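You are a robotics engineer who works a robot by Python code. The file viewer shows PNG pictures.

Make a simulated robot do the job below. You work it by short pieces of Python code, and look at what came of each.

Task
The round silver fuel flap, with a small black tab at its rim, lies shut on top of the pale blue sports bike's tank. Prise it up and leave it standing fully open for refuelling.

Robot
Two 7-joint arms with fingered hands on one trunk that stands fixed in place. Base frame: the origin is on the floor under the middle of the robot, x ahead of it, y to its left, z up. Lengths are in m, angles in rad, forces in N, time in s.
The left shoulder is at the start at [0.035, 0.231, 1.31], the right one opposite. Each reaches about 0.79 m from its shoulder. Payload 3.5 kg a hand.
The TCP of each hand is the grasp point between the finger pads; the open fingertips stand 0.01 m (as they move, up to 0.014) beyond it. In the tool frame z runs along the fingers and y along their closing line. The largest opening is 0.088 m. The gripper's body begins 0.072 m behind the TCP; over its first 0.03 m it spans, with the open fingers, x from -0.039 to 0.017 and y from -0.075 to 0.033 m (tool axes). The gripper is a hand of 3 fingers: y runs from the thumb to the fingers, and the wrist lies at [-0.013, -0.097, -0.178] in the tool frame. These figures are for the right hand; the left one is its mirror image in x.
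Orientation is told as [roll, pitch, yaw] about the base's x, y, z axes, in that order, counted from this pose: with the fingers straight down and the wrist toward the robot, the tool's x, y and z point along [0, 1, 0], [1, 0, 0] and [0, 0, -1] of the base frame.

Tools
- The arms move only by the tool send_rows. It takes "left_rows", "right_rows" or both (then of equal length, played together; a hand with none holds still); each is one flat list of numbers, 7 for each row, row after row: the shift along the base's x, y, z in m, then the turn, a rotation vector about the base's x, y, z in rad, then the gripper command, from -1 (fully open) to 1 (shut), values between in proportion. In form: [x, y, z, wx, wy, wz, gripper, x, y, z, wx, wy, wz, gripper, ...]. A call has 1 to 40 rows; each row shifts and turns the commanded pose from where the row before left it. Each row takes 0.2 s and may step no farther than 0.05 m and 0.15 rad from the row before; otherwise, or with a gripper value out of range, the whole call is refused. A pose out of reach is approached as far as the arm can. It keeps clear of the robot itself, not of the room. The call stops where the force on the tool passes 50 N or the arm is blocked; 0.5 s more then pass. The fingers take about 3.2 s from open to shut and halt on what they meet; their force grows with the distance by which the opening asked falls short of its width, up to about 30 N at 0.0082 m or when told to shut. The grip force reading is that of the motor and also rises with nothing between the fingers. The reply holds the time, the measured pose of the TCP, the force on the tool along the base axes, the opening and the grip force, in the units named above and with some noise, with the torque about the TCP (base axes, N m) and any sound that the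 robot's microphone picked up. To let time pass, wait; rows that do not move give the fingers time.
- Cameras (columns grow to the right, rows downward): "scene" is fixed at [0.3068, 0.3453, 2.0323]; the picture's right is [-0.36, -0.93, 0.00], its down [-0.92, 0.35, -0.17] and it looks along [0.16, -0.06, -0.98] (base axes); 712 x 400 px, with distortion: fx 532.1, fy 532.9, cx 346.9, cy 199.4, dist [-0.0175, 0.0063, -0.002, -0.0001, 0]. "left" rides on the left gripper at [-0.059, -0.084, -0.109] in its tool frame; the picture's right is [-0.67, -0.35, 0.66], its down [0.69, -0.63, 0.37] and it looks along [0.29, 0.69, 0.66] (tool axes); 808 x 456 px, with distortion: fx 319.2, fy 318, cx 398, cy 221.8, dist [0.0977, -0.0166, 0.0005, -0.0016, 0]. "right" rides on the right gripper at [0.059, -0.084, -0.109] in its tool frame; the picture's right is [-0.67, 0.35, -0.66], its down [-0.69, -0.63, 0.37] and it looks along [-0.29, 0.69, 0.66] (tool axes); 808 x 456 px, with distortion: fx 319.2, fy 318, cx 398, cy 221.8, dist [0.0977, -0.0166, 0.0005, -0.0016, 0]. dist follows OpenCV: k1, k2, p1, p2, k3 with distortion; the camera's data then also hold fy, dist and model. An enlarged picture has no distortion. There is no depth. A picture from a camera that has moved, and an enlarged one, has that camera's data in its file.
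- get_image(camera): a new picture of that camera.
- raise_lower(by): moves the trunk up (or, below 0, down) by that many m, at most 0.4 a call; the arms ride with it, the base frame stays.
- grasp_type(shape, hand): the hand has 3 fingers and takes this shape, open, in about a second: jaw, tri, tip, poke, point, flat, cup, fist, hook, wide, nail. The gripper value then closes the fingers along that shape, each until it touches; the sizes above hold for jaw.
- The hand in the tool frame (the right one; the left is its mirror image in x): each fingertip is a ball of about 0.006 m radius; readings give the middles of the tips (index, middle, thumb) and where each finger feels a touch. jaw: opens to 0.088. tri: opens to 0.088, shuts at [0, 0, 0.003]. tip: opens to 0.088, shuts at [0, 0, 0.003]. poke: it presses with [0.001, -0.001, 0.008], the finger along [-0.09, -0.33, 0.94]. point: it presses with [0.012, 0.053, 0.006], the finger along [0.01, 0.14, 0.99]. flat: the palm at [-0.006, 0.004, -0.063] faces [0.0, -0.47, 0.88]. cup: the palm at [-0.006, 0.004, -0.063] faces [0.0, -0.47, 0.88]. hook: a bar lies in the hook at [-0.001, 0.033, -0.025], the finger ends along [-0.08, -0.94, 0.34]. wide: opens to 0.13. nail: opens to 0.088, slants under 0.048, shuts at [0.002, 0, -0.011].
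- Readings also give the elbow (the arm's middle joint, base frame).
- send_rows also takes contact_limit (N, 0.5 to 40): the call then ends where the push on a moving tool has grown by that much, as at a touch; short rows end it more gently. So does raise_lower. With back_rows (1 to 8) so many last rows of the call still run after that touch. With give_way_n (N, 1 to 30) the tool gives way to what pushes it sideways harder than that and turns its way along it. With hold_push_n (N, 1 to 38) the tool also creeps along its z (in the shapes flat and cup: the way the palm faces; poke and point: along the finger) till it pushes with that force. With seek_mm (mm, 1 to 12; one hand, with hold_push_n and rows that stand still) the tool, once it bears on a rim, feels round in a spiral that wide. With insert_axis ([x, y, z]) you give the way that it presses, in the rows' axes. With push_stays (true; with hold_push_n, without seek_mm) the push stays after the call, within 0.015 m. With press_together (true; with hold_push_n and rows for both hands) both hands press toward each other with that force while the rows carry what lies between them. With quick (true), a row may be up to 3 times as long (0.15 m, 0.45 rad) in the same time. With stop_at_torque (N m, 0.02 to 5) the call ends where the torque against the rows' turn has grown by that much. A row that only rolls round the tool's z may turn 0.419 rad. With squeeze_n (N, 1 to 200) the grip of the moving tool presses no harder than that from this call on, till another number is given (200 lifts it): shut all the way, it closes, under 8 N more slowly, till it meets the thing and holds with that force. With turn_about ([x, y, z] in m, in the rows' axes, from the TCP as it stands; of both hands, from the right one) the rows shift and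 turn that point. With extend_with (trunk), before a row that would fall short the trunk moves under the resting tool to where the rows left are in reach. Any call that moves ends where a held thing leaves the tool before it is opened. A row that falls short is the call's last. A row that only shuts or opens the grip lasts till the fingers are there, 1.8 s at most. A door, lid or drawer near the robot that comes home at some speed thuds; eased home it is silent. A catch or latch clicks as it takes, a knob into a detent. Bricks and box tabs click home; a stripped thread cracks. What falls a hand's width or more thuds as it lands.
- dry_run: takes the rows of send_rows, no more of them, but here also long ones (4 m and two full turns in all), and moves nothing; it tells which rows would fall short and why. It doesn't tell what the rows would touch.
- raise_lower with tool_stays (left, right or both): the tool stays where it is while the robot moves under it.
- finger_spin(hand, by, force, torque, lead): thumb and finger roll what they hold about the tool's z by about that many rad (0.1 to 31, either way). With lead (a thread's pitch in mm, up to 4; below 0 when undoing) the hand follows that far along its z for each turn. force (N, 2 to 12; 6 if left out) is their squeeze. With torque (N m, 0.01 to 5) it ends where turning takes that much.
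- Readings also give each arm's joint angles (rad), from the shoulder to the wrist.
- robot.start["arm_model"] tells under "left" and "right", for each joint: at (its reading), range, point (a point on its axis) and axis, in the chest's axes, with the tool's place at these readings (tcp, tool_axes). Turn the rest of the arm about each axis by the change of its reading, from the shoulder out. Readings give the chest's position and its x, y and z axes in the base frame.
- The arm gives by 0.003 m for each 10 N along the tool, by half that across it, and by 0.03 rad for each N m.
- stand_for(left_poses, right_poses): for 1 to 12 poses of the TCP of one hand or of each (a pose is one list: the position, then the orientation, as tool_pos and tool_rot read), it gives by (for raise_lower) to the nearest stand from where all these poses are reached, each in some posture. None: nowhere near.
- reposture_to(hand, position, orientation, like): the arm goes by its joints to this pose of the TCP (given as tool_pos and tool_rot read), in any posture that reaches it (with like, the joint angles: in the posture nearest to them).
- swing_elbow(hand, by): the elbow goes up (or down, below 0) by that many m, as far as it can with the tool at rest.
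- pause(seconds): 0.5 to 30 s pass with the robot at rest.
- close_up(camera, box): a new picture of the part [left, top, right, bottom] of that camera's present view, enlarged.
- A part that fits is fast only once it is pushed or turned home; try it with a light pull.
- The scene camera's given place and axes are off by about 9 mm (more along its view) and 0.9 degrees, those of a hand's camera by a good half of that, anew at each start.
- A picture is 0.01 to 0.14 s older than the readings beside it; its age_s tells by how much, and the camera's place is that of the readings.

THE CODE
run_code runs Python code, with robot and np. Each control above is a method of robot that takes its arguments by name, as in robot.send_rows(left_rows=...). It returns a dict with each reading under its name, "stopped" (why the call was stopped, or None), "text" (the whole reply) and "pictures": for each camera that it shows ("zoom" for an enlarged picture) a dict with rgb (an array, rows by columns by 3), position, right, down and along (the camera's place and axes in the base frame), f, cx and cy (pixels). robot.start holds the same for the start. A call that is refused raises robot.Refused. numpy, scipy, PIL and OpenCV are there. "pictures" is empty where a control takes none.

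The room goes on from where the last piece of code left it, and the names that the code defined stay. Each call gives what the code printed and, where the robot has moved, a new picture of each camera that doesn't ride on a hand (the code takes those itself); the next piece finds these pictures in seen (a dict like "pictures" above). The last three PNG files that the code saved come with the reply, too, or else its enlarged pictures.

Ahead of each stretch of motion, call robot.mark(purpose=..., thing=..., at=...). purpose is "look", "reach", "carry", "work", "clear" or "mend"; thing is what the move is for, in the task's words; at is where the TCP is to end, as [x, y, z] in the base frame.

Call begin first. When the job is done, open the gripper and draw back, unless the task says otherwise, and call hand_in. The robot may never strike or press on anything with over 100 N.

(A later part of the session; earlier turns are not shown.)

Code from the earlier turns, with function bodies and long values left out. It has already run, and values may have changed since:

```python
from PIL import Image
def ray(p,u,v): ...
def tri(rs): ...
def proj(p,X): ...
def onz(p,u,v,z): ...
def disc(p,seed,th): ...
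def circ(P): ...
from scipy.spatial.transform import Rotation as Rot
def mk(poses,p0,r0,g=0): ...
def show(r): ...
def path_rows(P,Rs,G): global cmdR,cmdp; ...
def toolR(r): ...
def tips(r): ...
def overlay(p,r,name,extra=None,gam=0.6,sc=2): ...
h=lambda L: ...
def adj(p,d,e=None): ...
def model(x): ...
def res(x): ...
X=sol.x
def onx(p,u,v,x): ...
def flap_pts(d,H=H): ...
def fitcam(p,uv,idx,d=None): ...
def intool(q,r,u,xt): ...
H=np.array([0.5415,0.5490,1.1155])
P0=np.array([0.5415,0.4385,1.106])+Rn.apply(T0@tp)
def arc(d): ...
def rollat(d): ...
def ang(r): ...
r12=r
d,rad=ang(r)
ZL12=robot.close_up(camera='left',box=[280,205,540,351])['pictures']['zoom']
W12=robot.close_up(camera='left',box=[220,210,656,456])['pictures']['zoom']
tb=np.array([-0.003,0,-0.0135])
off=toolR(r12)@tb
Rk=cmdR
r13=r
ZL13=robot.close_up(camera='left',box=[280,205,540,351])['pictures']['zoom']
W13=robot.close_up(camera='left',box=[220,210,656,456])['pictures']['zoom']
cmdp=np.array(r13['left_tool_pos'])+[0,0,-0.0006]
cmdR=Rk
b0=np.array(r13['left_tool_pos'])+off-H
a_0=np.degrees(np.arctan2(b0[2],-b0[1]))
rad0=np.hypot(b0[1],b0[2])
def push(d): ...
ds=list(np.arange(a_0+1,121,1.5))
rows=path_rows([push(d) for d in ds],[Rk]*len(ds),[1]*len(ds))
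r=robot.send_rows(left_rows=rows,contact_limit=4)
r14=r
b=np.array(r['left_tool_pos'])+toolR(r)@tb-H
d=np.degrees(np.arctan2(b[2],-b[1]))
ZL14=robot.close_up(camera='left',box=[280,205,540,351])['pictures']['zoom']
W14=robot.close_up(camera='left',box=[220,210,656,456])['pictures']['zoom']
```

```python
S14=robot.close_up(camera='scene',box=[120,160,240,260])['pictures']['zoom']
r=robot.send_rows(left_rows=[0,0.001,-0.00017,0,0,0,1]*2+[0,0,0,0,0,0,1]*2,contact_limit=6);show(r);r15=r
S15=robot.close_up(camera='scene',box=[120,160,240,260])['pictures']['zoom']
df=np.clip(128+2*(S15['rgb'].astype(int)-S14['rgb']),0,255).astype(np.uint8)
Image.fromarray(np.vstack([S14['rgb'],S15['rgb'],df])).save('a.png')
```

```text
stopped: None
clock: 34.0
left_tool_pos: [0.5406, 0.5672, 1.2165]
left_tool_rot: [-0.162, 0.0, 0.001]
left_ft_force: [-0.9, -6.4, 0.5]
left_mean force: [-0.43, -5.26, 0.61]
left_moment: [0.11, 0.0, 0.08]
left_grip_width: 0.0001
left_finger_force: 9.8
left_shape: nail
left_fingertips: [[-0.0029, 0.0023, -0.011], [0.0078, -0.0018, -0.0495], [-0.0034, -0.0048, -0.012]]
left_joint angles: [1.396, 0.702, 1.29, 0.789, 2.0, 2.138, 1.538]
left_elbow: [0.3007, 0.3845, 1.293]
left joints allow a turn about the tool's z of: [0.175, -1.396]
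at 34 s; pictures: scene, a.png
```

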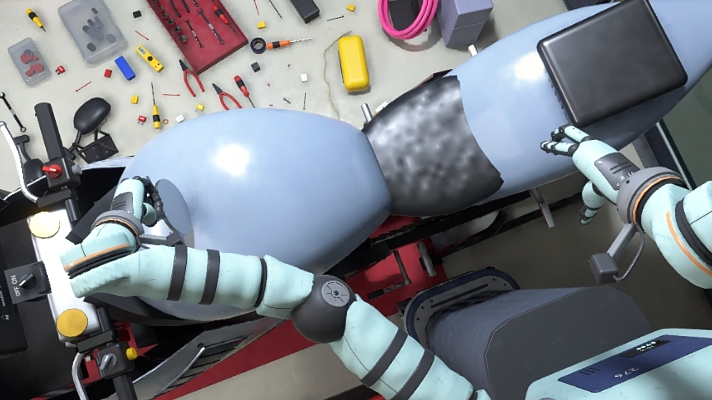

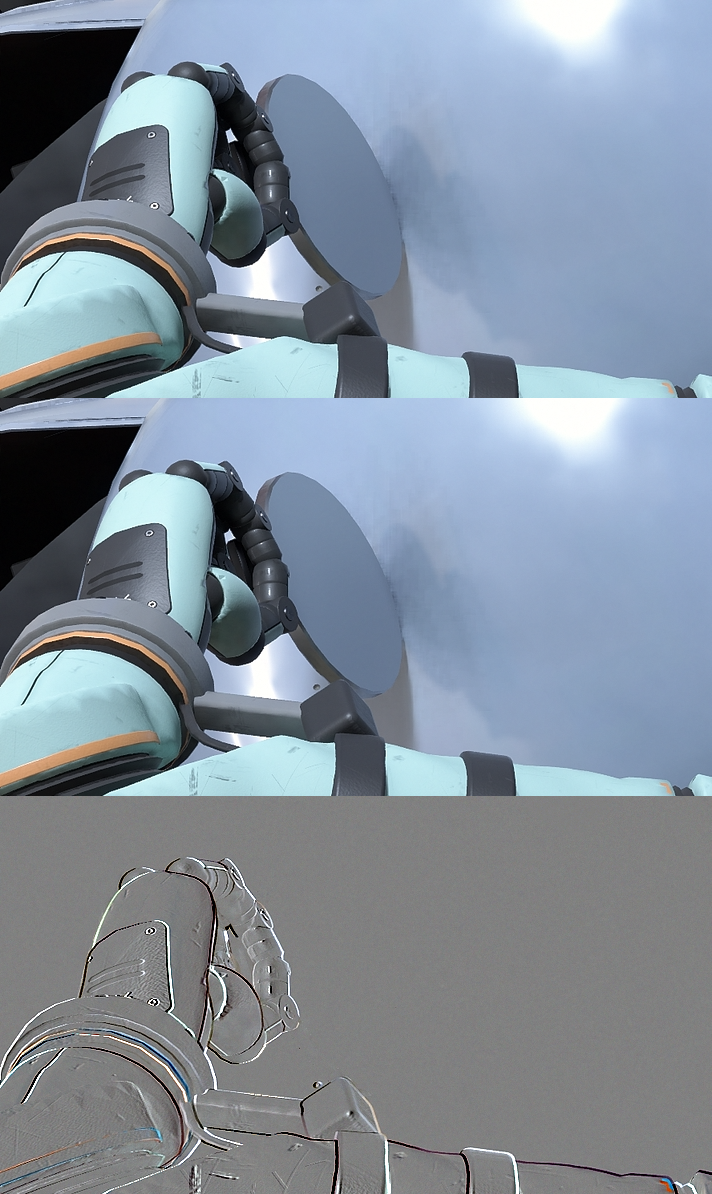

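```python
end=np.array([0.46,0.48,1.31])
robot.mark(purpose="clear",thing="fuel flap",at=[float(v) for v in end])
cmdp=np.array(r15['left_tool_pos'])+[0,0.001,0];cmdR=Rk
n=18;t=np.arange(1,n+1)/n;s=t*t*(3-2*t);a0=cmdp.copy();c=a0+[0,-0.045,0.05]
P=[(1-u)**2*a0+2*u*(1-u)*c+u*u*end for u in s]
dv=Rk.inv().as_rotvec()
rows=path_rows(P,[Rot.from_rotvec(dv*u*u)*Rk for u in s],[float(np.clip(1-(i-2)/7,-1,1)) for i in range(n)])
dr=robot.dry_run(left_rows=rows)['text'];print(dr)
if 'every row' in dr:
    r=robot.send_rows(left_rows=rows);show(r);r16=r
import time;time.sleep(2)
S16=robot.close_up(camera='scene',box=[120,160,240,260])['pictures']['zoom']
Image.fromarray(np.vstack([S15['rgb'],S16['rgb']])).save('a.png')
L16=robot.get_image(camera='left')['pictures']['left'];Image.fromarray(L16['rgb']).save('b.png')
```

```text
every row is in reach
left fingertips at the last pose, as now bent (base frame): [[0.464, 0.478, 1.321], [0.459, 0.489, 1.359], [0.456, 0.478, 1.322]]
stopped: None
clock: 38.0
left_tool_pos: [0.46, 0.4816, 1.3092]
left_tool_rot: [-0.003, -0.001, 0.006]
left_ft_force: [0.0, 0.9, -1.2]
left_moment: [0.02, -0.02, 0.01]
left_grip_width: 0.0805
left_finger_force: 0.0
left_shape: nail
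left_fingertips: [[-0.0004, 0.0479, 0.0017], [0.0076, -0.0041, -0.0401], [-0.0007, -0.05, 0.0013]]
left_joint angles: [1.765, 0.295, 1.436, 1.553, 1.14, 2.466, 0.899]
left_elbow: [0.334, 0.2408, 1.3607]
left joints allow a turn about the tool's z of: [1.396, -2.269]
at 41 s; pictures: scene, a.png, b.png
```

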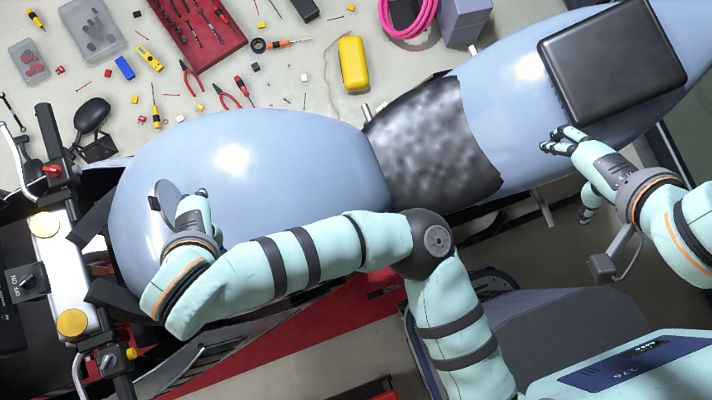

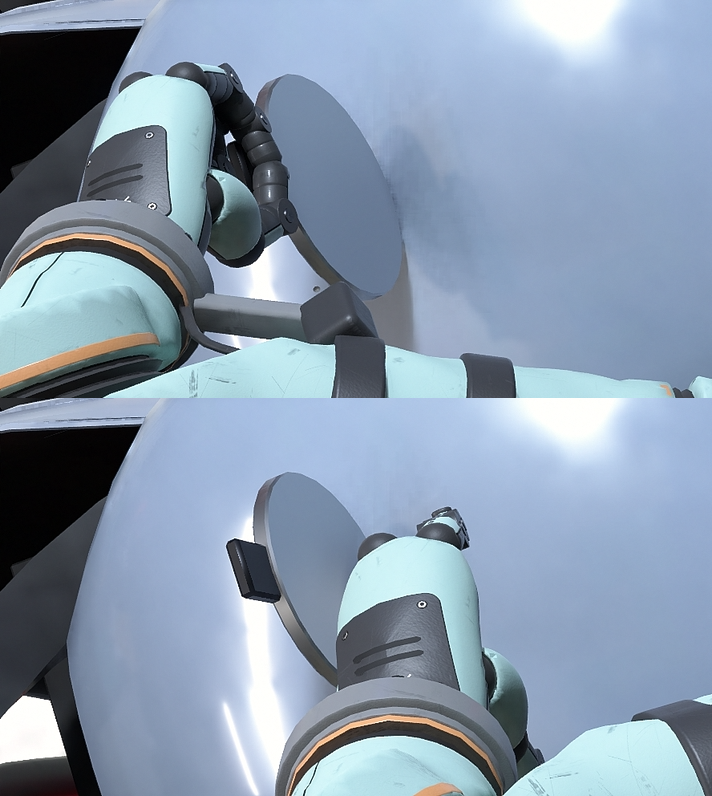

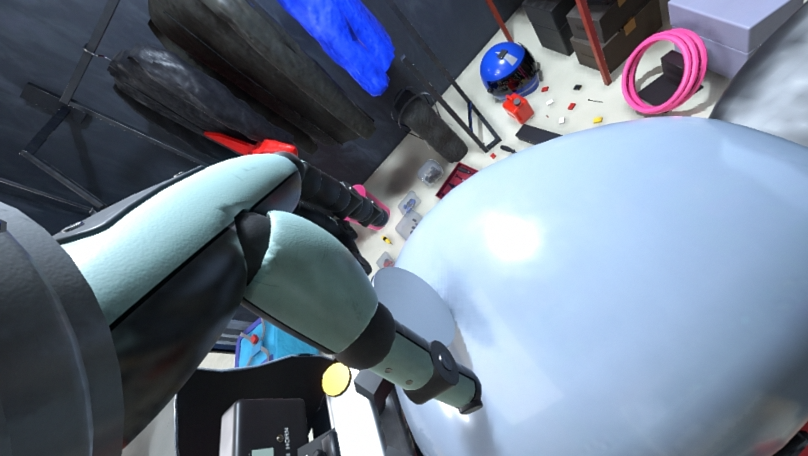

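```python
S17=robot.close_up(camera='scene',box=[120,160,240,260])['pictures']['zoom']
F=robot.get_image(camera='scene')['pictures']['scene']
d1=np.clip(128+2*(S17['rgb'].astype(int)-S15['rgb']),0,255).astype(np.uint8)
d2=np.clip(128+2*(F['rgb'].astype(int)-robot.start['pictures']['scene']['rgb']),0,255).astype(np.uint8)
Image.fromarray(np.vstack([d1,d2])).save('a.png')
```

```text
at 44 s; pictures: a.png
```

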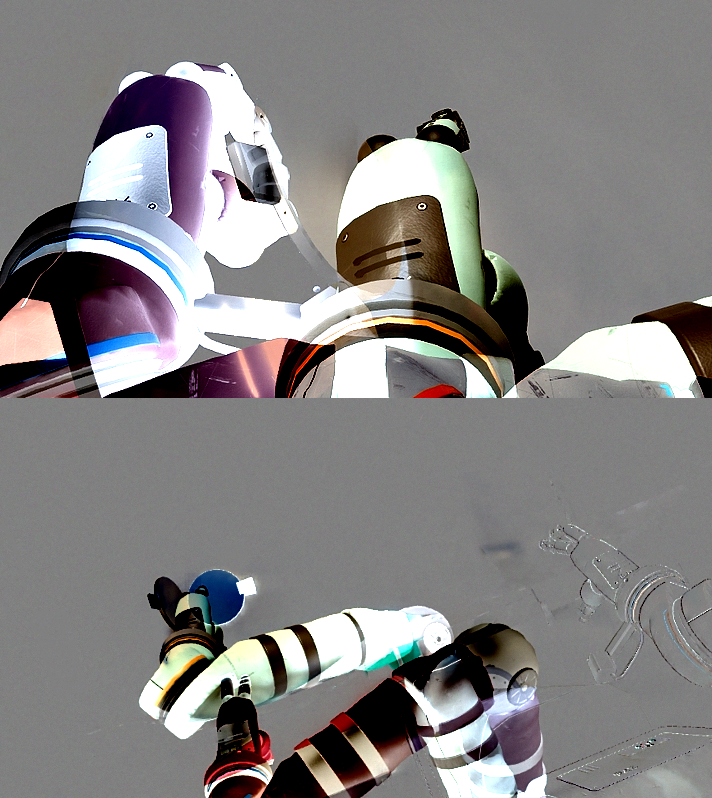

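Request:
hand_in()

```text
Handed in.
```

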